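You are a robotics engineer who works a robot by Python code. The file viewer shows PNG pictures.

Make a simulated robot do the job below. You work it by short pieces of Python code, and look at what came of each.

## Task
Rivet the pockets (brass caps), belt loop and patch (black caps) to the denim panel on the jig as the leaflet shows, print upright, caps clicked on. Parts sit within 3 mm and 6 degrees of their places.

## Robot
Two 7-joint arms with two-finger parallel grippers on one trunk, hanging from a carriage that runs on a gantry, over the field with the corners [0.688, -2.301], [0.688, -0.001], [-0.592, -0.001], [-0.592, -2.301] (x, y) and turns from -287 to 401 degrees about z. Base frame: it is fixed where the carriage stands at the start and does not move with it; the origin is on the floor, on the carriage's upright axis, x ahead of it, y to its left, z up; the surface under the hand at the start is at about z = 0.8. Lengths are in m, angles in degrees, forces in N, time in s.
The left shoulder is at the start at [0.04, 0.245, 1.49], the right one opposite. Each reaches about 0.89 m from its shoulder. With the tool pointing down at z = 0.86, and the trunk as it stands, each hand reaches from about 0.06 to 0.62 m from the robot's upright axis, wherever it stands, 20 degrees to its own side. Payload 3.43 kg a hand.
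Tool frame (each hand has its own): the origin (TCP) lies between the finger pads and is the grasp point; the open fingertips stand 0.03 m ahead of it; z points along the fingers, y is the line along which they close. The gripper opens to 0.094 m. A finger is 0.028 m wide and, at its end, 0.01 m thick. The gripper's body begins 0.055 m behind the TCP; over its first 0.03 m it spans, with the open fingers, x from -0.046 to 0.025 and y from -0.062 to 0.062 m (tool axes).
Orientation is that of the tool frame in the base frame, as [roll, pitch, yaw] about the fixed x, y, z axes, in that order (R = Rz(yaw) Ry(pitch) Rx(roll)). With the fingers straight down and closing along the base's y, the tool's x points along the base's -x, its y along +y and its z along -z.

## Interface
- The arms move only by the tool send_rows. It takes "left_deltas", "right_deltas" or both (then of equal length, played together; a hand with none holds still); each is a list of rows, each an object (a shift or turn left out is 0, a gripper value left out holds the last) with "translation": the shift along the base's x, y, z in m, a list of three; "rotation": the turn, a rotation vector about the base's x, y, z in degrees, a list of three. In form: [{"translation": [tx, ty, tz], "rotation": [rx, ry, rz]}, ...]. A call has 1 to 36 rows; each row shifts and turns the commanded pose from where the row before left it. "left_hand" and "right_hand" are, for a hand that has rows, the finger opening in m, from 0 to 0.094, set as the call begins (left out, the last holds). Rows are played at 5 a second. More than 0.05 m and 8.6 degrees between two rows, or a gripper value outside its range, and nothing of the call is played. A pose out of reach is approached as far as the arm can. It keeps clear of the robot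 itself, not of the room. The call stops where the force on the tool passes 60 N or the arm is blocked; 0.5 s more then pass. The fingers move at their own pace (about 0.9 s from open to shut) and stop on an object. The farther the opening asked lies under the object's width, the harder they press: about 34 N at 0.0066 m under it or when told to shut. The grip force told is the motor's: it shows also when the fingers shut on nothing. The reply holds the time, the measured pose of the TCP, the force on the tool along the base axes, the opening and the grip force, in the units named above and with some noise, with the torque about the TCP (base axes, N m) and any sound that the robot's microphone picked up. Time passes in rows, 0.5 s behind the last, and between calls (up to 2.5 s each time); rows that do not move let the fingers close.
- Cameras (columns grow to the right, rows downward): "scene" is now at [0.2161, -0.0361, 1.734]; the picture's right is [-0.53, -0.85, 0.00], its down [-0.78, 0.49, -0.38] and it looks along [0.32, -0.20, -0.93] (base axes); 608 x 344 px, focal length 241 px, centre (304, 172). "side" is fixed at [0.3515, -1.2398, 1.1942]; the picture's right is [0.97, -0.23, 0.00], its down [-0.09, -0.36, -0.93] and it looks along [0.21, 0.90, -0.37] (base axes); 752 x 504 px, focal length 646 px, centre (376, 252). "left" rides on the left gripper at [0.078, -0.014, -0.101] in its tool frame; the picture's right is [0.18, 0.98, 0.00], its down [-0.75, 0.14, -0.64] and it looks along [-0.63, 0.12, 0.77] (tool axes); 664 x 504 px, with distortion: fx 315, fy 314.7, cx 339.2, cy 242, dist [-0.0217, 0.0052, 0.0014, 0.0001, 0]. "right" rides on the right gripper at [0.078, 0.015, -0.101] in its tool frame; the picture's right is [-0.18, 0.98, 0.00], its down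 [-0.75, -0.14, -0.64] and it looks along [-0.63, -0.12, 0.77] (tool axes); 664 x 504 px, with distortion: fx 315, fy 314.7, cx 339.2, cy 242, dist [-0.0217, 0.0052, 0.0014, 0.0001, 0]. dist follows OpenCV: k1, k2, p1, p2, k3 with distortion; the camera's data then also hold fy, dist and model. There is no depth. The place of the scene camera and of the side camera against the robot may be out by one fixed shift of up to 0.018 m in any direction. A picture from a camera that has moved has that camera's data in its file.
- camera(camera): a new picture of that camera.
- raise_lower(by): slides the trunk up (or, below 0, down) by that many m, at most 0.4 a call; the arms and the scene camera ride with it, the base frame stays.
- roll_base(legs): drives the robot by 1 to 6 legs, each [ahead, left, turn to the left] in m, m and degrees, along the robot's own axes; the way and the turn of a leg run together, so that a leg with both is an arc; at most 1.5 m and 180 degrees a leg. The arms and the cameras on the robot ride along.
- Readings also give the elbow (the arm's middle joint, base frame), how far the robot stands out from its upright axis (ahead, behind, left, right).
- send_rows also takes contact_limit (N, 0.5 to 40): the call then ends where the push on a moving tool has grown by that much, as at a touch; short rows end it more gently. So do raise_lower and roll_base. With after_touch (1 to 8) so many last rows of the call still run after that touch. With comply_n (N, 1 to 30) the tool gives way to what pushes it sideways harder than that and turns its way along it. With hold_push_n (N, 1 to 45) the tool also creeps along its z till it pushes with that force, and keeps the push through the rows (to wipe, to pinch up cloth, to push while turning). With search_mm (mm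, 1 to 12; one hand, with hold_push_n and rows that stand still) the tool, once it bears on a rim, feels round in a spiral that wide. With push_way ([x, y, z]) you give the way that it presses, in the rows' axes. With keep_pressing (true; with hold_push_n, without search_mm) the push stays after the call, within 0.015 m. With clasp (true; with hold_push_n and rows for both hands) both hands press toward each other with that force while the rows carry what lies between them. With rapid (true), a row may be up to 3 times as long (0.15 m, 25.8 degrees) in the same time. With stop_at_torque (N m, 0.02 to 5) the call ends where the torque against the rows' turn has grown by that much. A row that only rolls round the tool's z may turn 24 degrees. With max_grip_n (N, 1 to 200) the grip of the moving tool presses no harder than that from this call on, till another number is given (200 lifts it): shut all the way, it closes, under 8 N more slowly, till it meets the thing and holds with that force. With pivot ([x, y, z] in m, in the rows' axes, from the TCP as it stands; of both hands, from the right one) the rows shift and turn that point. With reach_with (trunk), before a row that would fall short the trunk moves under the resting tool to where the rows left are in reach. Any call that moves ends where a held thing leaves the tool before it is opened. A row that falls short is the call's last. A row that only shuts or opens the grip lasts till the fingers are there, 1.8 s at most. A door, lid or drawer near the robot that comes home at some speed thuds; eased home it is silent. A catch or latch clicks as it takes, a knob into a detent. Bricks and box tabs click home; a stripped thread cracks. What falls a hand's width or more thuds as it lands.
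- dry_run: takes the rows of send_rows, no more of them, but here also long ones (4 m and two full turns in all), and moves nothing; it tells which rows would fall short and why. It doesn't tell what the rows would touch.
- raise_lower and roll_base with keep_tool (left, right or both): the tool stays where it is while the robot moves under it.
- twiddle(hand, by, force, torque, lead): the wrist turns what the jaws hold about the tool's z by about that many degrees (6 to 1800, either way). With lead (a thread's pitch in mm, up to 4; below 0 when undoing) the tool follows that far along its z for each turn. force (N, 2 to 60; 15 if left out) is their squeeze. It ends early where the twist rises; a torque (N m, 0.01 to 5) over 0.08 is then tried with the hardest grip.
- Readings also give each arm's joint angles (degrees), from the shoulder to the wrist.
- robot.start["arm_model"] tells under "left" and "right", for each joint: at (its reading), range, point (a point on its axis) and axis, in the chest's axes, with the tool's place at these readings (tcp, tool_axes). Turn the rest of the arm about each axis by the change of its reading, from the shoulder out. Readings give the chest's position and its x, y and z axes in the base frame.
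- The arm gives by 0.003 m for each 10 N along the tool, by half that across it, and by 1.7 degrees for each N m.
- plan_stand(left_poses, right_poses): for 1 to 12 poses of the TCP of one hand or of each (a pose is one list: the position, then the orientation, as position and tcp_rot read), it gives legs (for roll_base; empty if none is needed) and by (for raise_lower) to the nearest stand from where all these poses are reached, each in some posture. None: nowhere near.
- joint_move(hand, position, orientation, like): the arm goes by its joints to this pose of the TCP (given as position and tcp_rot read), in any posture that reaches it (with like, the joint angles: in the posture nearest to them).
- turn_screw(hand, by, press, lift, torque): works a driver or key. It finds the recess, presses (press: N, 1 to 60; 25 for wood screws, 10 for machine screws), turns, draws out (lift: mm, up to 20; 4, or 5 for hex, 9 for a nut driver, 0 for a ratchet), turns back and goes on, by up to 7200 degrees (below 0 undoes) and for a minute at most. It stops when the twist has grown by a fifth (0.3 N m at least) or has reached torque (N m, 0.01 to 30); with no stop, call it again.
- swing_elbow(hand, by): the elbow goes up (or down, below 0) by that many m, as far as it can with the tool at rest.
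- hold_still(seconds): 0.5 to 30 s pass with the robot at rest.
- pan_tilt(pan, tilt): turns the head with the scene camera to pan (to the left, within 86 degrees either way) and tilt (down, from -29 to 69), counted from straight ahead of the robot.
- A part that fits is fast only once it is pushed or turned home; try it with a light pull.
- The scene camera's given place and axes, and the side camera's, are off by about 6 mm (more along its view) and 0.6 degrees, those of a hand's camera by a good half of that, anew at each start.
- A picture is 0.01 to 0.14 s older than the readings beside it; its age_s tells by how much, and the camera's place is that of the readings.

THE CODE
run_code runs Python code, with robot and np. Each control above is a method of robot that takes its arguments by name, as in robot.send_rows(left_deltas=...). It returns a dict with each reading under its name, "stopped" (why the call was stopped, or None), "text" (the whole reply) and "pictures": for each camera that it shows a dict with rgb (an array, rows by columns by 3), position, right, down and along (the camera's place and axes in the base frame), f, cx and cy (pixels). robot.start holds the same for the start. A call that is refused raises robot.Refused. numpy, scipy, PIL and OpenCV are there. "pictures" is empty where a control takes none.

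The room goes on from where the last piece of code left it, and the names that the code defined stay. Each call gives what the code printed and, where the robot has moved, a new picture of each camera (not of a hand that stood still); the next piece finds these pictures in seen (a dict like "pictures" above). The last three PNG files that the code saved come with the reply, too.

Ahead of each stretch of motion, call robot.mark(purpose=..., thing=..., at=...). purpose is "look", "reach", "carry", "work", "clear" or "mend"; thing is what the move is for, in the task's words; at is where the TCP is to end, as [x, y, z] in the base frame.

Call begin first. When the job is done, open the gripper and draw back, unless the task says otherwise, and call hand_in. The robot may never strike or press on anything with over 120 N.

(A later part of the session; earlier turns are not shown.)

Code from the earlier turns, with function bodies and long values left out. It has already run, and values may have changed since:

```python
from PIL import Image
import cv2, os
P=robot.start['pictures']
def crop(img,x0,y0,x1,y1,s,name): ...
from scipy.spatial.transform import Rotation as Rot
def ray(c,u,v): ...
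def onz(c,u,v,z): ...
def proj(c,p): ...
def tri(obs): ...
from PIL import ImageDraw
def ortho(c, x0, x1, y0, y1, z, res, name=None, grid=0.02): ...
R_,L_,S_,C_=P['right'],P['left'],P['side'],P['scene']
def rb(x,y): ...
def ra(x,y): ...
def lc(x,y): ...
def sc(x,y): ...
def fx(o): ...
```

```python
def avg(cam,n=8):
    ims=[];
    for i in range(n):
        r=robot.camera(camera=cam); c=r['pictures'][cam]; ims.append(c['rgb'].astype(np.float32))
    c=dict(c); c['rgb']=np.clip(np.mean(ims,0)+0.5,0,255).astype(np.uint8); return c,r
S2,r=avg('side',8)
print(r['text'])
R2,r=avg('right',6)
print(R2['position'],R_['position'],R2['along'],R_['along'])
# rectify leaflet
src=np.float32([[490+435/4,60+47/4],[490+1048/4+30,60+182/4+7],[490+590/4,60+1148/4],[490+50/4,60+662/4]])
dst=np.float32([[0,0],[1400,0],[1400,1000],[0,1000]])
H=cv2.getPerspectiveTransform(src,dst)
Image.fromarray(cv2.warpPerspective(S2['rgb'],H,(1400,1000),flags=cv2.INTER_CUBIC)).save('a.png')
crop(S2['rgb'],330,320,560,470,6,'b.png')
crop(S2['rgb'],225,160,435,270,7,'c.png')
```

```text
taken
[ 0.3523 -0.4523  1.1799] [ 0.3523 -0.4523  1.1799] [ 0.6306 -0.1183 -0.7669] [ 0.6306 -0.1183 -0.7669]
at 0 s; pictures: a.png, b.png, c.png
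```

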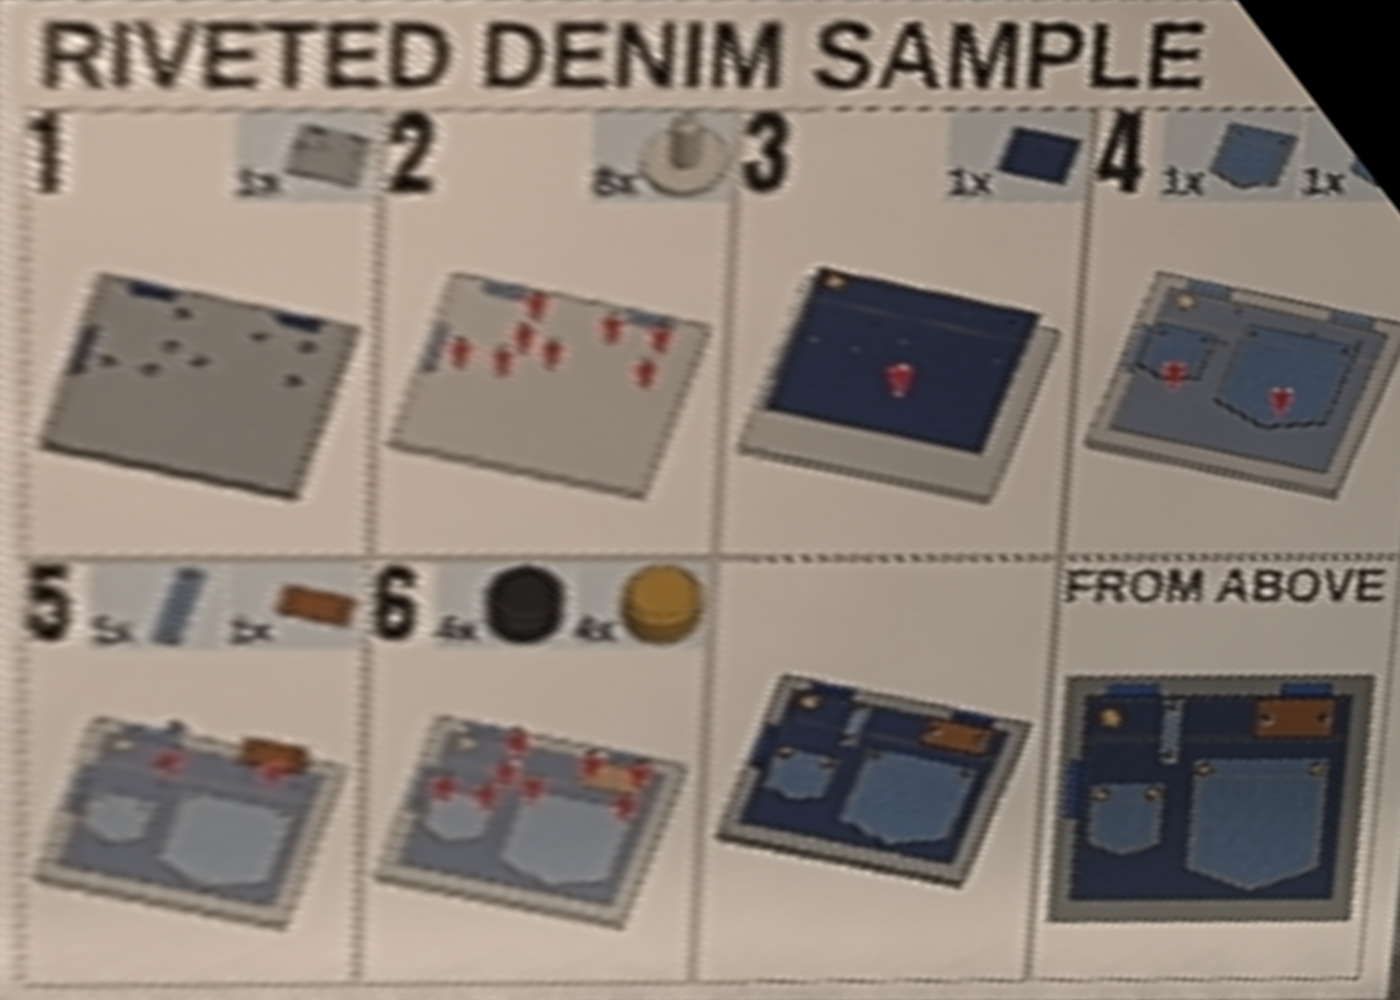

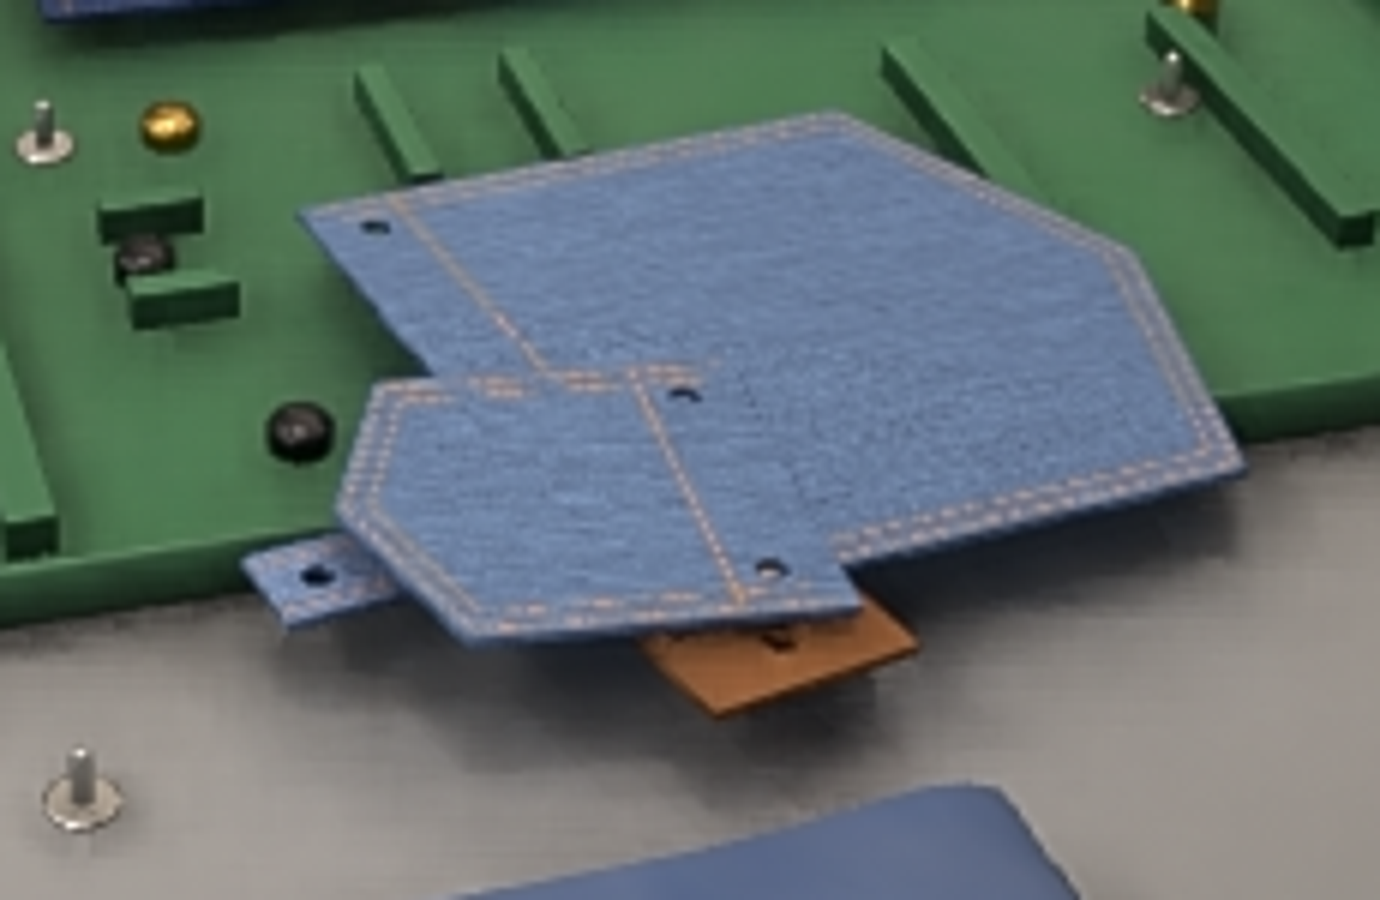

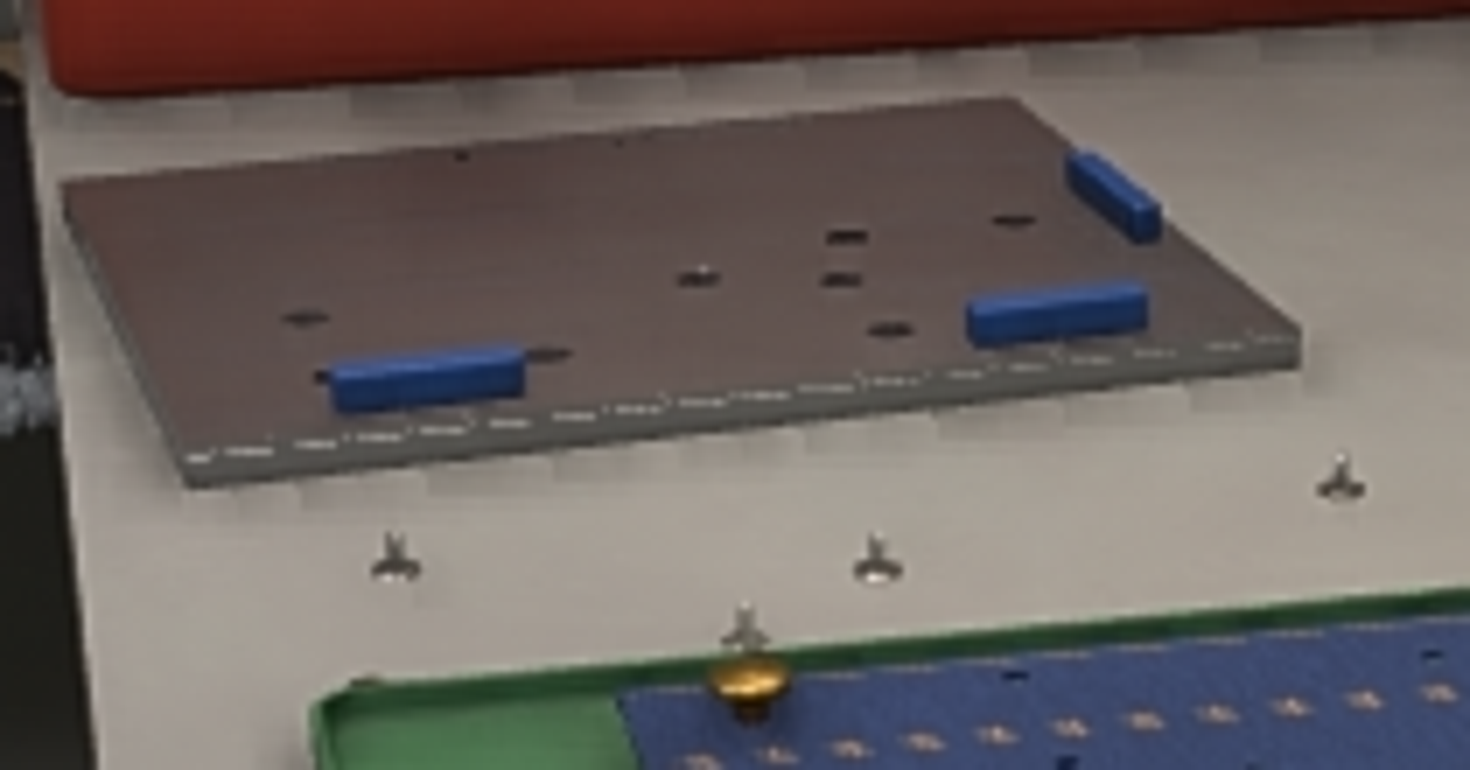

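```python
from scipy.optimize import least_squares
AM=robot.start['arm_model']
def fk(hand,q):
    m=AM[hand];R=np.eye(3);t=np.zeros(3);pts=[]
    for i in range(7):
        a=np.array(m['axis'][i]);a=a/np.linalg.norm(a);p=np.array(m['point'][i])
        pts.append(R@p+t)
        Ri=Rot.from_rotvec(a*np.radians(q[i]-m['at'][i])).as_matrix()
        t=R@(p-Ri@p)+t;R=R@Ri
    return R@np.array(m['tcp'])+t,R@np.array(m['tool_axes']).T,pts
def Rdown(yaw): # yaw = turn about base z from the start orientation (camera toward the robot)
    return Rot.from_euler('z',yaw,degrees=True).as_matrix()@np.diag([-1.,1,-1])
def ik(hand,p,R,chest,q0=None,marg=4):
    m=AM[hand];rg=np.array(m['range']);q0=np.array(m['at'] if q0 is None else q0,float)
    lo,hi=rg[:,0]+marg,rg[:,1]-marg;q0=np.clip(q0,lo+1e-3,hi-1e-3)
    def f(q):
        a,B,_=fk(hand,q)
        return np.r_[(a+chest-p)*1000,Rot.from_matrix(B@R.T).as_rotvec()*300,(q-q0)*0.002]
    s=least_squares(f,q0,bounds=(lo,hi))
    return s.x,np.linalg.norm(s.fun[:6])
def sb(x,y): return (S2,330+x/6-0.5,320+y/6-0.5)
S3=dict(S2); S3['position']=S2['position']+np.array([0,0,-0.011])
for n,(a,b) in dict(
 post5=(ra(710,472),sb(44,148)),post8=(ra(88,495),sb(82,802)),post7=(ra(839,1042),sb(1168,97)),
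 cap=(ra(413,619),sb(300,428)),
 bigc=(ra(572,642),sb(297,213)),bigh=(ra(562,685),sb(375,227)),bigv=(ra(762,915),sb(833,112)),
 smh1=(ra(423,817),sb(684,395)),smh2=(ra(284,833),sb(771,567)),smv1=(ra(378,674),sb(376,382)),smv2=(ra(246,656),sb(335,511)),smv3=(ra(166,705),sb(468,639)),
 looph=(ra(234,630),sb(318,574)),pat1=(ra(187,796),sb(717,712)),pat2=(ra(279,873),sb(920,647)),
 panc=(ra(835,484),sb(42,16)),
 ).items():
    p,e=tri([fx(a),(S3,b[1],b[2])]);print(n,np.round(p,4),np.round(e,4))
pts=[(0.403,-0.47),(0.452,-0.594),(0.675,-0.63),(0.41,-0.82),(0.66,-0.225),(0.535,-0.254),(0.423,-0.225),(0.62,-0.018),(0.415,-0.06),(0.75,-0.64),(0.36,-0.49)]
for ch in [(0.12,-0.35,1.35),(0.18,-0.3,1.35),(0.18,-0.3,1.28),(0.2,-0.25,1.35),(0.15,-0.25,1.3),(0.15,-0.2,1.3)]:
    for h in ['right','left']:
        print(ch,h,[round(ik(h,np.array([x,y,0.835]),Rdown(0),np.array(ch))[1],0) for x,y in pts])
```

```text
post5 [ 0.4547 -0.5932  0.8055] [0.0033 0.0033]
post8 [ 0.4263 -0.7804  0.8039] [0.004 0.004]
post7 [ 0.6753 -0.628   0.8081] [0.0004 0.0004]
cap [ 0.4791 -0.7016  0.8089] [0.0034 0.0034]
bigc [ 0.4916 -0.6501  0.819 ] [0.0029 0.0029]
bigh [ 0.5039 -0.6594  0.8199] [0.0026 0.0026]
bigv [ 0.6032 -0.6317  0.8159] [0.0009 0.0009]
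smh1 [ 0.5392 -0.7269  0.8228] [0.0023 0.0023]
smh2 [ 0.5358 -0.7765  0.8242] [0.0027 0.0027]
smv1 [ 0.4892 -0.7126  0.8233] [0.0037 0.0037]
smv2 [ 0.4742 -0.7479  0.8251] [0.0027 0.0027]
smv3 [ 0.485  -0.7838  0.825 ] [0.0033 0.0033]
looph [ 0.4693 -0.753   0.8173] [0.0037 0.0037]
pat1 [ 0.5178 -0.8032  0.8208] [0.0027 0.0027]
pat2 [ 0.5536 -0.7935  0.8188] [0.0027 0.0027]
panc [ 0.4617 -0.5558  0.814 ] [0.0027 0.0027]
(0.12, -0.35, 1.35) right [np.float64(0.0), np.float64(0.0), np.float64(0.0), np.float64(0.0), np.float64(25.0), np.float64(0.0), np.float64(1.0), np.float64(149.0), np.float64(64.0), np.float64(0.0), np.float64(0.0)]
(0.12, -0.35, 1.35) left [np.float64(0.0), np.float64(40.0), np.float64(133.0), np.float64(204.0), np.float64(0.0), np.float64(0.0), np.float64(0.0), np.float64(0.0), np.float64(0.0), np.float64(173.0), np.float64(0.0)]
(0.18, -0.3, 1.35) right [np.float64(0.0), np.float64(0.0), np.float64(0.0), np.float64(0.0), np.float64(0.0), np.float64(0.0), np.float64(27.0), np.float64(96.0), np.float64(11.0), np.float64(0.0), np.float64(0.0)]
(0.18, -0.3, 1.35) left [np.float64(0.0), np.float64(62.0), np.float64(146.0), np.float64(237.0), np.float64(0.0), np.float64(0.0), np.float64(0.0), np.float64(0.0), np.float64(0.0), np.float64(180.0), np.float64(0.0)]
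(0.18, -0.3, 1.28) right [np.float64(20.0), np.float64(0.0), np.float64(0.0), np.float64(0.0), np.float64(0.0), np.float64(24.0), np.float64(71.0), np.float64(92.0), np.float64(57.0), np.float64(0.0), np.float64(19.0)]
(0.18, -0.3, 1.28) left [np.float64(0.0), np.float64(64.0), np.float64(140.0), np.float64(238.0), np.float64(0.0), np.float64(0.0), np.float64(0.0), np.float64(0.0), np.float64(0.0), np.float64(172.0), np.float64(0.0)]
(0.2, -0.25, 1.35) right [np.float64(0.0), np.float64(0.0), np.float64(0.0), np.float64(0.0), np.float64(0.0), np.float64(0.0), np.float64(32.0), np.float64(56.0), np.float64(15.0), np.float64(0.0), np.float64(0.0)]
(0.2, -0.25, 1.35) left [np.float64(0.0), np.float64(97.0), np.float64(176.0), np.float64(277.0), np.float64(0.0), np.float64(0.0), np.float64(0.0), np.float64(0.0), np.float64(0.0), np.float64(208.0), np.float64(0.0)]
(0.15, -0.25, 1.3) right [np.float64(0.0), np.float64(0.0), np.float64(0.0), np.float64(0.0), np.float64(0.0), np.float64(0.0), np.float64(47.0), np.float64(67.0), np.float64(33.0), np.float64(0.0), np.float64(0.0)]
(0.15, -0.25, 1.3) left [np.float64(0.0), np.float64(109.0), np.float64(186.0), np.float64(282.0), np.float64(0.0), np.float64(0.0), np.float64(0.0), np.float64(0.0), np.float64(0.0), np.float64(220.0), np.float64(6.0)]
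(0.15, -0.2, 1.3) right [np.float64(0.0), np.float64(0.0), np.float64(0.0), np.float64(0.0), np.float64(0.0), np.float64(0.0), np.float64(40.0), np.float64(34.0), np.float64(45.0), np.float64(0.0), np.float64(0.0)]
(0.15, -0.2, 1.3) left [np.float64(40.0), np.float64(147.0), np.float64(223.0), np.float64(324.0), np.float64(0.0), np.float64(0.0), np.float64(0.0), np.float64(0.0), np.float64(0.0), np.float64(255.0), np.float64(46.0)]
at 0 s; pictures: none, as the robot has not moved
```

```python
import time
def Rz(a): return Rot.from_euler('z',a,degrees=True).as_matrix()
def ikw(hand,p,R,st,q0=None,marg=6):
    H=Rz(st[3]).T
    return ik(hand,H@(np.array(p)-np.array(st[:3])),H@R,np.zeros(3),q0,marg)
pts=[(0.403,-0.47),(0.452,-0.594),(0.675,-0.63),(0.426,-0.78),(0.66,-0.225),(0.535,-0.254),(0.423,-0.225),(0.62,-0.018),(0.415,-0.06),(0.75,-0.64),(0.36,-0.49),(0.6,0.02)]
t=time.time()
for st in [(0.12,-0.15,1.38,0),(0.12,-0.15,1.38,15),(0.12,-0.2,1.38,15),(0.12,-0.2,1.38,25),(0.08,-0.2,1.38,25),(0.15,-0.15,1.42,10),(0.15,-0.1,1.42,0),(0.18,-0.12,1.42,0),(0.15,-0.2,1.42,20)]:
    for z in (0.835,0.92):
        print(st,z,[int(ikw('right',[x,y,z],Rdown(0),st)[1]) for x,y in pts])
print(time.time()-t)
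print(robot.plan_stand(right_poses=[[x,y,0.835,180,0,180] for x,y in pts]))
```

```text
(0.12, -0.15, 1.38, 0) 0.835 [0, 0, 0, 0, 0, 0, 0, 25, 0, 36, 0, 42]
(0.12, -0.15, 1.38, 0) 0.92 [0, 0, 0, 0, 0, 0, 28, 18, 49, 0, 0, 34]
(0.12, -0.15, 1.38, 15) 0.835 [0, 0, 0, 0, 0, 0, 0, 0, 15, 0, 0, 0]
(0.12, -0.15, 1.38, 15) 0.92 [0, 0, 0, 0, 0, 0, 40, 0, 70, 0, 0, 0]
(0.12, -0.2, 1.38, 15) 0.835 [0, 0, 0, 0, 0, 0, 5, 0, 10, 0, 0, 6]
(0.12, -0.2, 1.38, 15) 0.92 [0, 0, 0, 0, 0, 10, 53, 0, 68, 0, 0, 0]
(0.12, -0.2, 1.38, 25) 0.835 [0, 0, 0, 0, 0, 0, 8, 0, 21, 0, 0, 0]
(0.12, -0.2, 1.38, 25) 0.92 [0, 0, 0, 0, 0, 19, 56, 0, 79, 0, 8, 0]
(0.08, -0.2, 1.38, 25) 0.835 [0, 0, 0, 0, 0, 0, 1, 0, 13, 0, 0, 0]
(0.08, -0.2, 1.38, 25) 0.92 [0, 0, 0, 0, 0, 4, 48, 0, 69, 0, 0, 0]
(0.15, -0.15, 1.42, 10) 0.835 [0, 0, 0, 0, 0, 0, 0, 0, 0, 0, 0, 0]
(0.15, -0.15, 1.42, 10) 0.92 [0, 0, 0, 0, 0, 0, 24, 0, 47, 0, 0, 0]
(0.15, -0.1, 1.42, 0) 0.835 [0, 0, 0, 0, 0, 0, 0, 0, 0, 37, 0, 5]
(0.15, -0.1, 1.42, 0) 0.92 [0, 0, 0, 0, 0, 0, 3, 0, 35, 16, 0, 0]
(0.18, -0.12, 1.42, 0) 0.835 [0, 0, 0, 0, 0, 0, 0, 0, 0, 11, 0, 6]
(0.18, -0.12, 1.42, 0) 0.92 [0, 0, 0, 0, 0, 0, 16, 0, 44, 0, 0, 1]
(0.15, -0.2, 1.42, 20) 0.835 [0, 0, 0, 0, 0, 0, 0, 0, 0, 0, 0, 0]
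(0.15, -0.2, 1.42, 20) 0.92 [0, 0, 0, 0, 0, 6, 38, 0, 53, 0, 0, 0]
34.973984241485596
{'stopped': None, 'text': 'legs: [[0.3, -0.15, 0.0], [0.0, 0.0, 15.0]]\nby: -0.1', 'legs': [[0.3, -0.15, 0.0], [0.0, 0.0, 15.0]], 'by': -0.1, 'pictures': {}}
at 0 s; pictures: scene, side
```

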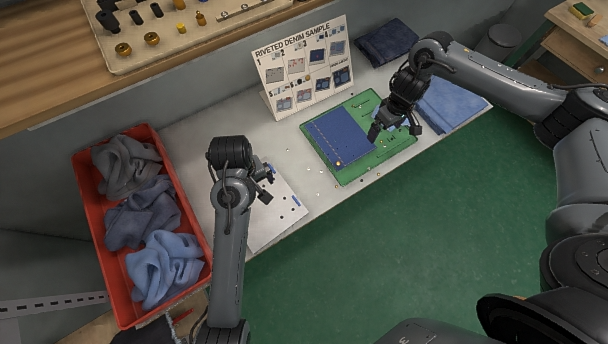

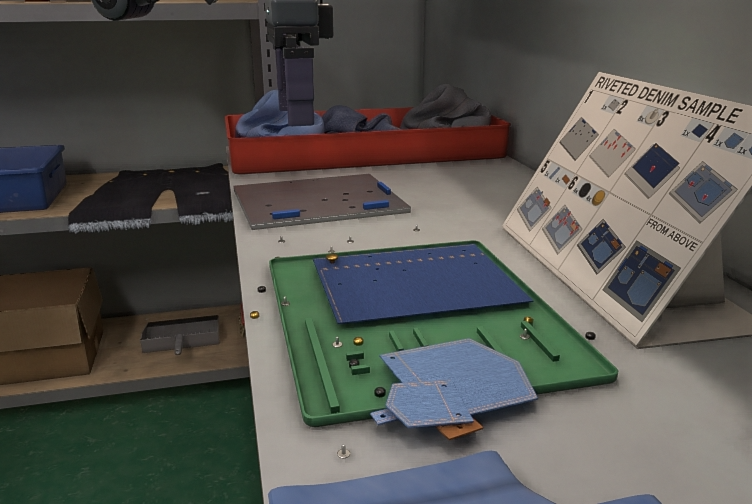

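```python
def rod(a,th):
    K=np.array([[0,-a[2],a[1]],[a[2],0,-a[0]],[-a[1],a[0],0]]);return np.eye(3)+np.sin(th)*K+(1-np.cos(th))*K@K
AX={h:np.array(AM[h]['axis'])/np.linalg.norm(AM[h]['axis'],axis=1)[:,None] for h in AM}
PT={h:np.array(AM[h]['point']) for h in AM}
def fkj(h,q):
    m=AM[h];R=np.eye(3);t=np.zeros(3);ps=np.zeros((7,3));ax=np.zeros((7,3))
    for i in range(7):
        p=PT[h][i];ps[i]=R@p+t;ax[i]=R@AX[h][i]
        Ri=rod(AX[h][i],np.radians(q[i]-m['at'][i]));t=R@(p-Ri@p)+t;R=R@Ri
    e=R@np.array(m['tcp'])+t
    return e,R@np.array(m['tool_axes']).T,np.vstack([np.cross(ax,e-ps).T,ax.T]),ps
def ikf(h,p,R,st,q0=None,marg=5,it=60):
    H=Rz(st[3]).T;p=H@(np.array(p)-np.array(st[:3]));R=H@R
    rg=np.array(AM[h]['range']);lo,hi=rg[:,0]+marg,rg[:,1]-marg;mid=(lo+hi)/2;hw=(hi-lo)/2
    q=np.clip(np.array(AM[h]['at'] if q0 is None else q0,float),lo,hi)
    for k in range(it):
        e,B,J,_=fkj(h,q);er=np.r_[p-e,0.25*Rot.from_matrix(R@B.T).as_rotvec()];J[3:]*=0.25
        free=np.ones(7,bool)
        g=-0.1*((q-mid)/hw)**5 if k<it-10 else np.zeros(7)
        for _ in range(3):
            Jf=J*free;Ji=Jf.T@np.linalg.inv(Jf@Jf.T+2e-4*np.eye(6))
            d=np.degrees(Ji@er+(np.eye(7)-Ji@Jf)@(g*free))
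            bad=((q<=lo+1e-6)&(d<0))|((q>=hi-1e-6)&(d>0))
            if not (bad&free).any():break
            free&=~bad
        d*=min(1,15/max(1e-9,abs(d).max()));q=np.clip(q+d,lo,hi)
    return q,np.linalg.norm(er)*1000
t=time.time()
for st in [(0.2,-0.15,1.45,10),(0.2,-0.15,1.49,10),(0.22,-0.15,1.49,15),(0.18,-0.15,1.45,15),(0.15,-0.15,1.45,20),(0.15,-0.1,1.45,15),(0.2,-0.1,1.45,5),(0.24,-0.1,1.49,0),(0.12,-0.1,1.43,20),(0.2,-0.2,1.47,20)]:
    print(st)
    for z in (0.832,0.90):
        print('  R',z,[int(ikf('right',[x,y,z],Rdown(0),st)[1]) for x,y in pts],' L',[int(ikf('left',[x,y,z],Rdown(0),st)[1]) for x,y in pts[4:9]])
print(time.time()-t)
```

```text
(0.2, -0.15, 1.45, 10)
  R 0.832 [0, 0, 0, 0, 0, 0, 0, 0, 0, 0, 0, 0]  L [34, 0, 0, 0, 0]
  R 0.9 [0, 0, 0, 0, 0, 0, 1, 0, 18, 0, 0, 0]  L [12, 0, 0, 0, 0]
(0.2, -0.15, 1.49, 10)
  R 0.832 [0, 0, 0, 0, 0, 0, 0, 0, 0, 7, 0, 4]  L [50, 2, 0, 0, 0]
  R 0.9 [0, 0, 0, 0, 0, 0, 0, 0, 0, 0, 0, 0]  L [24, 0, 0, 0, 0]
(0.22, -0.15, 1.49, 15)
  R 0.832 [0, 0, 0, 0, 0, 0, 0, 0, 0, 0, 0, 0]  L [58, 6, 0, 0, 0]
  R 0.9 [0, 0, 0, 0, 0, 0, 0, 0, 0, 0, 0, 0]  L [31, 0, 0, 0, 0]
(0.18, -0.15, 1.45, 15)
  R 0.832 [0, 0, 0, 0, 0, 0, 0, 0, 0, 0, 0, 0]  L [65, 11, 0, 0, 0]
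  R 0.9 [0, 0, 0, 0, 0, 0, 0, 0, 18, 0, 0, 0]  L [45, 2, 0, 0, 0]
(0.15, -0.15, 1.45, 20)
  R 0.832 [0, 0, 0, 0, 0, 0, 0, 0, 0, 0, 0, 0]  L [94, 44, 0, 0, 0]
  R 0.9 [0, 0, 0, 0, 0, 0, 0, 0, 17, 0, 0, 0]  L [85, 31, 0, 0, 0]
(0.15, -0.1, 1.45, 15)
  R 0.832 [0, 0, 0, 0, 0, 0, 0, 0, 0, 26, 0, 0]  L [117, 60, 0, 0, 0]
  R 0.9 [0, 0, 0, 0, 0, 0, 0, 0, 13, 0, 0, 0]  L [87, 45, 0, 0, 0]
(0.2, -0.1, 1.45, 5)
  R 0.832 [0, 0, 0, 0, 0, 0, 0, 0, 0, 17, 0, 0]  L [41, 6, 0, 0, 0]
  R 0.9 [0, 0, 0, 0, 0, 0, 0, 0, 15, 0, 0, 0]  L [24, 0, 0, 0, 0]
(0.24, -0.1, 1.49, 0)
  R 0.832 [0, 0, 0, 0, 0, 0, 0, 0, 0, 27, 0, 0]  L [23, 0, 0, 0, 0]
  R 0.9 [0, 0, 0, 0, 0, 0, 0, 0, 0, 0, 0, 0]  L [0, 0, 0, 0, 0]
(0.12, -0.1, 1.43, 20)
  R 0.832 [0, 0, 0, 0, 0, 0, 0, 0, 0, 57, 0, 0]  L [135, 83, 10, 12, 0]
  R 0.9 [0, 0, 0, 0, 0, 0, 0, 0, 22, 0, 0, 0]  L [119, 72, 2, 0, 0]
(0.2, -0.2, 1.47, 20)
  R 0.832 [0, 0, 0, 0, 0, 0, 0, 0, 0, 0, 0, 0]  L [53, 0, 0, 0, 0]
  R 0.9 [0, 0, 0, 0, 0, 0, 0, 0, 5, 0, 0, 0]  L [29, 0, 0, 0, 0]
9.745582818984985
at 0 s; pictures: none, as the robot has not moved
```

```python
import pickle
ST=dict(robot.start); LOG=[]; SHOTS=[]
def upd(r):
    for k,v in r.items():
        if k not in('pictures',): ST[k]=v
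    LOG.append({k:v for k,v in r.items() if k!='pictures'})
    return r
def pos(h): return np.array(ST[h+'_position'],float)
def rot(h): return Rot.from_euler('xyz',ST[h+'_tcp_rot'],degrees=True).as_matrix()
def rv(A,B): return Rot.from_matrix(B@A.T).as_rotvec(degrees=True)
def path(p0,R0,wps,v=0.04,w=7.5,n=None,smooth=0.25):
    """wps: list of (pos,R). returns sampled poses, eased, corners rounded"""
    Ps=[np.array(p0,float)]+[np.array(a,float) for a,b in wps];Rs=[R0]
    for a,b in wps: Rs.append(Rs[-1] if b is None else b)
    L=[max(np.linalg.norm(Ps[i+1]-Ps[i])/v,np.linalg.norm(rv(Rs[i],Rs[i+1]))/w,1e-6) for i in range(len(wps))]
    S=np.r_[0,np.cumsum(L)];T=S[-1]
    def at(s):
        i=min(np.searchsorted(S,s,side='right')-1,len(L)-1);f=(s-S[i])/L[i]
        return Ps[i]+f*(Ps[i+1]-Ps[i]),Rot.from_rotvec(f*rv(Rs[i],Rs[i+1]),degrees=True).as_matrix()@Rs[i]
    if n is None: n=int(np.ceil(T+2)) if T>1 else max(2,int(np.ceil(3*T)))
    k=np.arange(1,n+1);wt=np.minimum(1,np.minimum(k-0.5,n-k+0.5)/2.0);s=np.cumsum(wt)/wt.sum()*T
    out=[]
    for j,x in enumerate(s):
        x=min(x,T);p,R=at(x);d=min(smooth*2,x,T-x)
        if d>1e-6: p=(at(x-d)[0]+p+at(x+d)[0])/3
        out.append((p,R))
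    return out
def rows_of(p0,R0,poses):
    rows=[]
    for p,R in poses:
        rows.append({'translation':[float(x) for x in p-p0],'rotation':[float(x) for x in rv(R0,R)]});p0,R0=p,R
    return rows
def brief(r,hands=('right',)):
    for h in hands:
        print(h,'t',r.get('time_s'),'p',r[h+'_position'],'rot',r[h+'_tcp_rot'],'F',r[h+'_wrist_force'],'w',r[h+'_gripper_width'],'g',r[h+'_grasp_force'],'q',r[h+'_joint angles'])
    if r['stopped']: print('STOPPED',r['stopped'])
    for l in r['text'].split('\n'):
        if any(k in l.lower() for k in('sound','heard','click','short','touch','thud','microphone')): print('  >',l)
def go(right=None,left=None,rh=None,lh=None,dry=False,v=0.04,w=7.5,n=None,still=0,quiet=False,**kw):
    W={'right':right,'left':left};W={h:x for h,x in W.items() if x is not None}
    if n is None: n=max(len(path(pos(h),rot(h),x,v,w)) for h,x in W.items())
    a={h+'_deltas':rows_of(pos(h),rot(h),path(pos(h),rot(h),x,v,w,n))+[{}]*still for h,x in W.items()}
    if dry: r=robot.dry_run(**a);print(n,r['text']);return r
    if rh is not None:a['right_hand']=rh
    if lh is not None:a['left_hand']=lh
    r=upd(robot.send_rows(**a,**kw))
    if not quiet: brief(r,list(W))
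    return r
def shot(cam,n=3,tag=''):
    c,_=avg(cam,n);c['tag']=tag;c['cam']=cam
    if cam in('left','right'): c['tcp']=pos(cam);c['R']=rot(cam);c['w']=ST[cam+'_gripper_width']
    SHOTS.append(c);return c
for h in('left','right'):
    c=dict(P[h]);c.update(tag='start',cam=h,tcp=pos(h),R=rot(h),w=0.094);SHOTS.append(c)
go(right=[([0.50,-0.28,0.95],Rdown(0))],left=[([0.28,0.25,1.04],Rdown(0))],dry=True)
for st in [(0,0,1.49,0)]:
    q,e=ikf('left',[0.28,0.25,1.04],Rdown(0),st);print(q,e,fkj('left',q)[3]+[0,0,1.49])
for f in (0,.5,1):
    q,e=ikf('right',[0.50,-0.28,0.95],Rdown(0),(0.22*f,-0.15*f,1.49,15*f));print(q,e)
```

```text
11 left hand would fall short: row 3, 7, 9, 10, 11 (row 3: joint 6 at its end (1 is at the shoulder); short by 0.025 m and 0.0 degrees; another posture of the arm reaches the last pose; with reach_with the robot looks for a place from which the rows are in reach)
[ -24.79557735    8.03049311   -6.76966235  129.68366164   17.53499378
 -104.69512795   -7.45748801] 2.44434426787152e-13 [[ 0.04        0.1732      1.49      ]
 [ 0.04        0.2462      1.49      ]
 [-0.00218772  0.26034866  1.3986731 ]
 [-0.07272138  0.28981729  1.17192128]
 [ 0.2050783   0.24017989  1.21015418]
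 [ 0.28002115  0.2499851   1.23      ]
 [ 0.2800135   0.2499865   1.175     ]]
[ 52.48834756  36.52404216 -76.2770688   67.97193104 -68.6131608
 -23.09645345 113.365813  ] 1.8764301722159088e-13
[ 40.87346829  48.79036624 -75.9812978   99.48530779 -68.4024687
 -33.80186718 137.50177764] 2.1408668104982724e-13
[ 26.10626959  47.70137552 -73.00011782 115.66739928 -72.43196826
 -49.83567588 158.047129  ] 3.885280090589489e-13
at 0 s; pictures: scene, side
```

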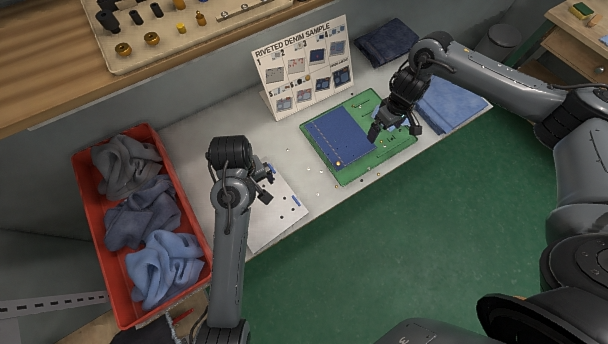

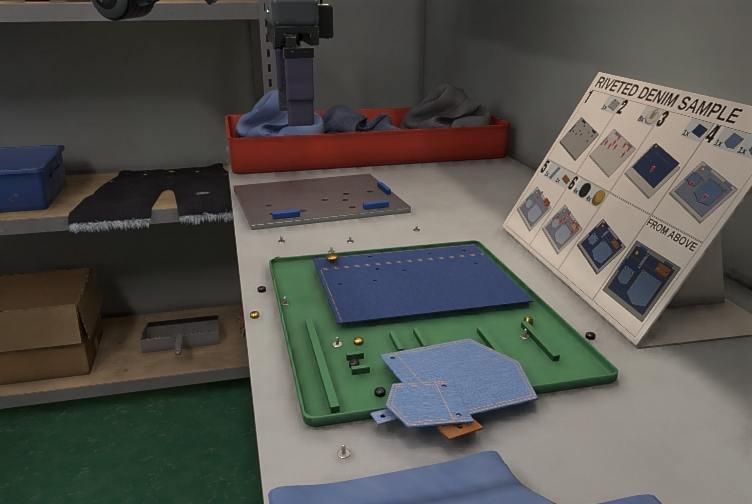

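```python
def Ry(a): return Rot.from_euler('y',a,degrees=True).as_matrix()
def Rx(a): return Rot.from_euler('x',a,degrees=True).as_matrix()
for tgt,t in [([0.30,0.26,1.04],-15),([0.30,0.26,1.05],-25),([0.28,0.27,1.02],-15)]:
    go(right=[([0.51,-0.28,0.95],Rdown(45))],left=[(tgt,Ry(t)@Rdown(0))],dry=True)
st=(0.22,-0.15,1.49,15)
for yaw in (0,45,90):
    print(yaw,[(int(e),int(q[6])) for q,e in [ikf('right',[x,y,0.835],Rdown(yaw),st) for x,y in pts]])
```

```text
11 every row is in reach
11 left hand would fall short: row 11 (row 11: the arm would meet the robot's body; short by 0.003 m and 0.0 degrees; another posture of the arm reaches the last pose; with reach_with the robot looks for a place from which the rows are in reach)
11 every row is in reach
0 [(0, 104), (0, 103), (0, 87), (0, 100), (0, 110), (0, 114), (0, 109), (0, 105), (0, 110), (0, 97), (0, 100), (0, 100)]
45 [(0, 60), (0, 59), (0, 45), (0, 56), (0, 77), (0, 82), (0, 81), (0, 73), (0, 89), (0, 54), (0, 56), (0, 65)]
90 [(0, 16), (0, 14), (0, 3), (0, 11), (0, 36), (0, 41), (0, 41), (0, 33), (0, 54), (0, 9), (0, 12), (0, 23)]
at 0 s; pictures: scene, side
```

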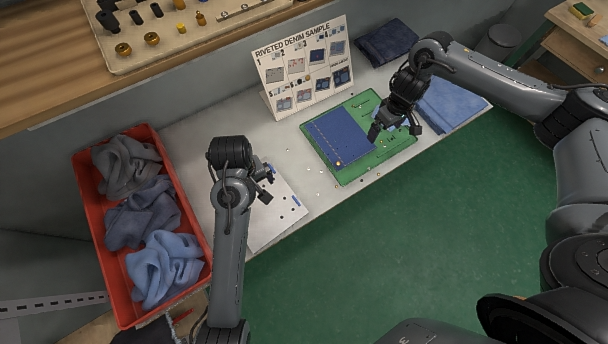

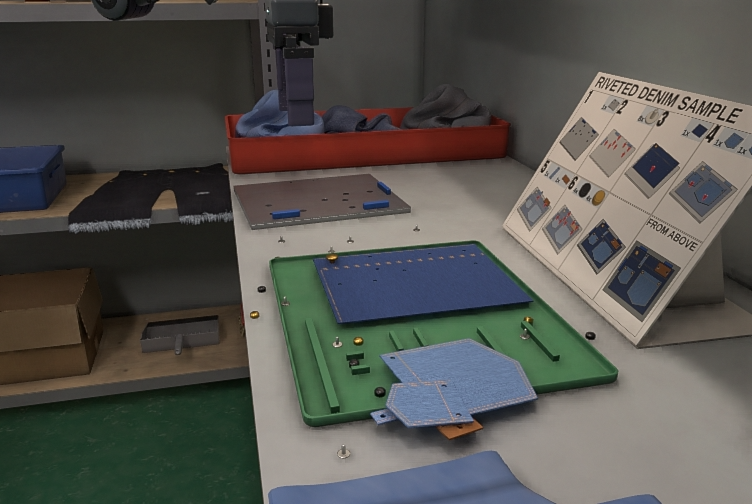

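```python
robot.mark(purpose='reach',thing='first rivet post',at=[0.535,-0.254,0.834])
go(right=[([0.51,-0.28,0.95],Rdown(45))],left=[([0.30,0.26,1.04],Ry(-15)@Rdown(0))],rh=0.05)
c1=shot('right',tag='pre-base'); sc1=shot('scene',tag='pre-base'); sd1=shot('side',tag='pre-base')
r=upd(robot.roll_base(legs=[[0.20,-0.178,15]],keep_tool='right'))
print(r['text'])
c2=shot('right',tag='post-base')
for c in SHOTS:
    if c['cam']=='right': print(c['tag'],c['R'].T@(c['position']-c['tcp']),c['R'].T@c['along'])
```

```text
right t 2.7 p [0.5117, -0.2819, 0.9514] rot [-179.7, 0.0, -135.0] F [0.1, -0.6, -0.1] w 0.0501 g 0.1 q [55.3, 35.3, -79.9, 65.4, -67.5, -20.5, 68.5]
left t 2.7 p [0.3008, 0.2607, 1.0414] rot [179.8, 14.8, 180.0] F [0.3, -0.5, 0.2] w 0.0939 g 0.1 q [-30.9, -1.1, 0.5, 132.6, 10.5, -86.9, -11.7]
time_s: 8.6
left_position: [0.4334, 0.1804, 1.0407]
left_tcp_rot: [180.0, 15.2, -164.5]
left_wrist_force: [0.4, -0.7, 0.3]
left_wrist_torque: [-0.02, 0.01, 0.01]
left_gripper_width: 0.0939
left_grasp_force: 0.0
left_joint angles: [-31.1, -2.0, 0.9, 132.5, 10.5, -86.2, -12.5]
left_elbow: [0.0481, 0.044, 1.1864]
right_position: [0.5078, -0.2812, 0.9506]
right_tcp_rot: [179.9, -0.1, -134.4]
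right_wrist_force: [-0.1, -1.2, 0.3]
right_wrist_torque: [0.0, -0.04, -0.06]
right_gripper_width: 0.0501
right_grasp_force: 0.0
right_joint angles: [35.6, 48.6, -83.5, 115.2, -68.2, -45.6, 115.2]
right_elbow: [0.5235, -0.5651, 1.2903]
trunk travel left (down, up): [-0.643, 0.138]
robot x, y, heading: [0.2125, -0.1486, 15.6]
stands out: [0.36, 0.171, 0.323, 0.549]
chest position: [0.2152, -0.1522, 1.4901]
chest axes: [[0.9632, 0.2688, 0.0], [-0.2688, 0.9632, 0.0001], [0.0, -0.0001, 1.0]]
head pan, tilt: [-32.3, 67.7]
start [ 0.0762  0.0131 -0.1006] [-0.6306 -0.1183  0.7669]
pre-base [ 0.07785246  0.01369586 -0.09877306] [-0.63116351 -0.11633613  0.76681964]
post-base [ 0.07766022  0.01555518 -0.10113762] [-0.6308253  -0.11760914  0.76689607]
at 9 s; pictures: scene, right, left, side
```

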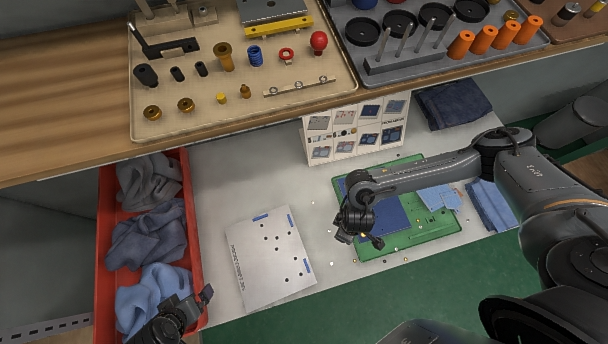

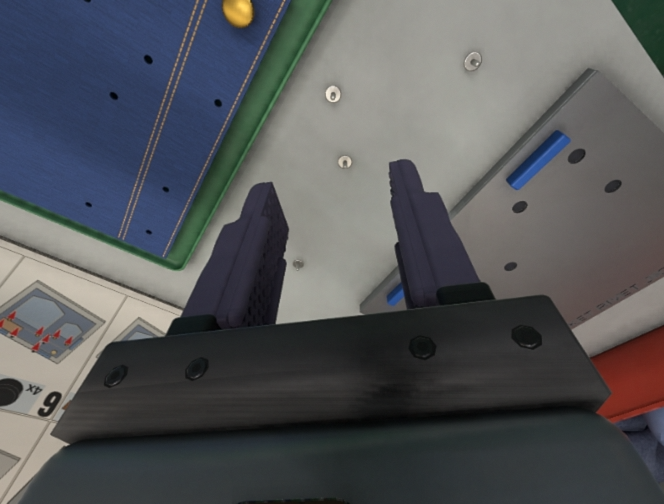

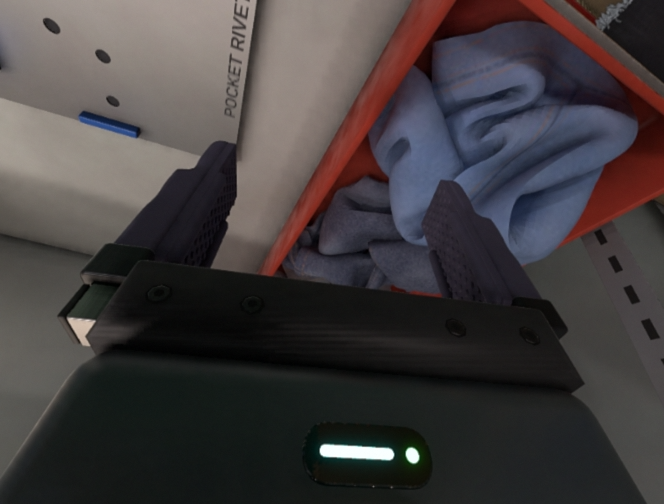

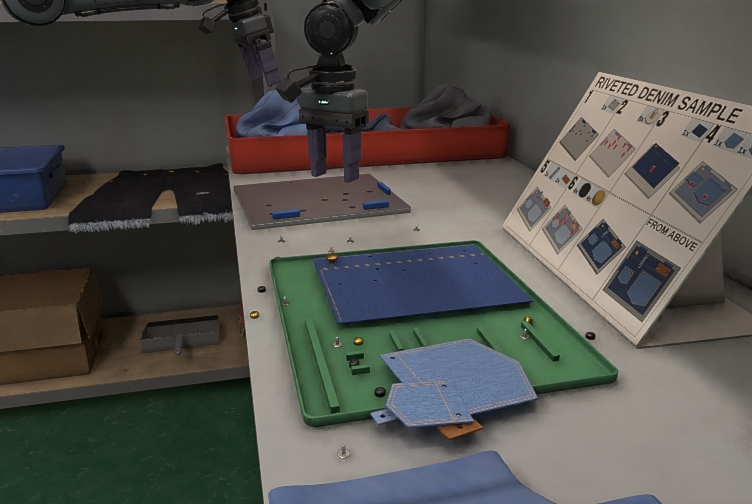

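```python
sc2=shot('scene',tag='stand')
print(tri([(C_,123,49),(sc2,152,111)]),tri([(C_,151,38),(sc2,185,104)]),tri([(C_,112,74),(sc2,136,143)]))
for z in (1.36,):
    print([np.round(onz(sc2,u,v,z),3) for u,v in [(0,180),(300,115),(608,55)]])
for i in range(4):
    c=robot.camera(camera='right')['pictures']['right'];print(c['position'],c['along'],c['right'],c['age_s'])
for c in SHOTS:
    if c['cam']=='right':
        M=np.array([c['right'],c['down'],c['along']]).T
        print(c['tag'],np.round(c['R'].T@M,4).tolist(),c['position'])
crop(c2['rgb'],220,20,520,280,4,'a.png')
crop(c2['rgb'],440,60,664,300,5,'b.png')
```

```text
(array([0.75867533, 0.05195174, 1.38193368]), [0.0012846148248843844, 0.0012846148248844425]) (array([ 0.75564369, -0.0059548 ,  1.38382456]), [0.0011704499858348654, 0.001170449985834852]) (array([0.70581585, 0.08685978, 1.37837414]), [0.002050278195969372, 0.0020502781959692955])
[array([0.711, 0.314, 1.36 ]), array([ 0.692, -0.199,  1.36 ]), array([ 0.651, -0.861,  1.36 ])]
[ 0.4426 -0.3258  1.0519] [ 0.5235  0.3684 -0.7682] [-0.5728  0.8198  0.0028] 0.031
[ 0.4426 -0.3258  1.0519] [ 0.5235  0.3684 -0.7682] [-0.5728  0.8198  0.0028] 0.031
[ 0.4426 -0.3258  1.0519] [ 0.5235  0.3684 -0.7682] [-0.5728  0.8198  0.0028] 0.031
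[ 0.4426 -0.3258  1.0519] [ 0.5235  0.3684 -0.7682] [-0.5728  0.8198  0.0028] 0.031
start [[-0.1831, -0.7542, -0.6306], [0.9831, -0.1398, -0.1183], [0.0011, -0.6416, 0.7669]] [ 0.3523 -0.4523  1.1799]
pre-base [[-0.184, -0.7536, -0.6312], [0.9829, -0.1425, -0.1163], [-0.0022, -0.6418, 0.7668]] [ 0.4466 -0.3269  1.0501]
post-base [[-0.185, -0.7535, -0.6308], [0.9828, -0.1428, -0.1176], [-0.0014, -0.6418, 0.7669]] [ 0.4426 -0.3258  1.0519]
at 9 s; pictures: a.png, b.png
```

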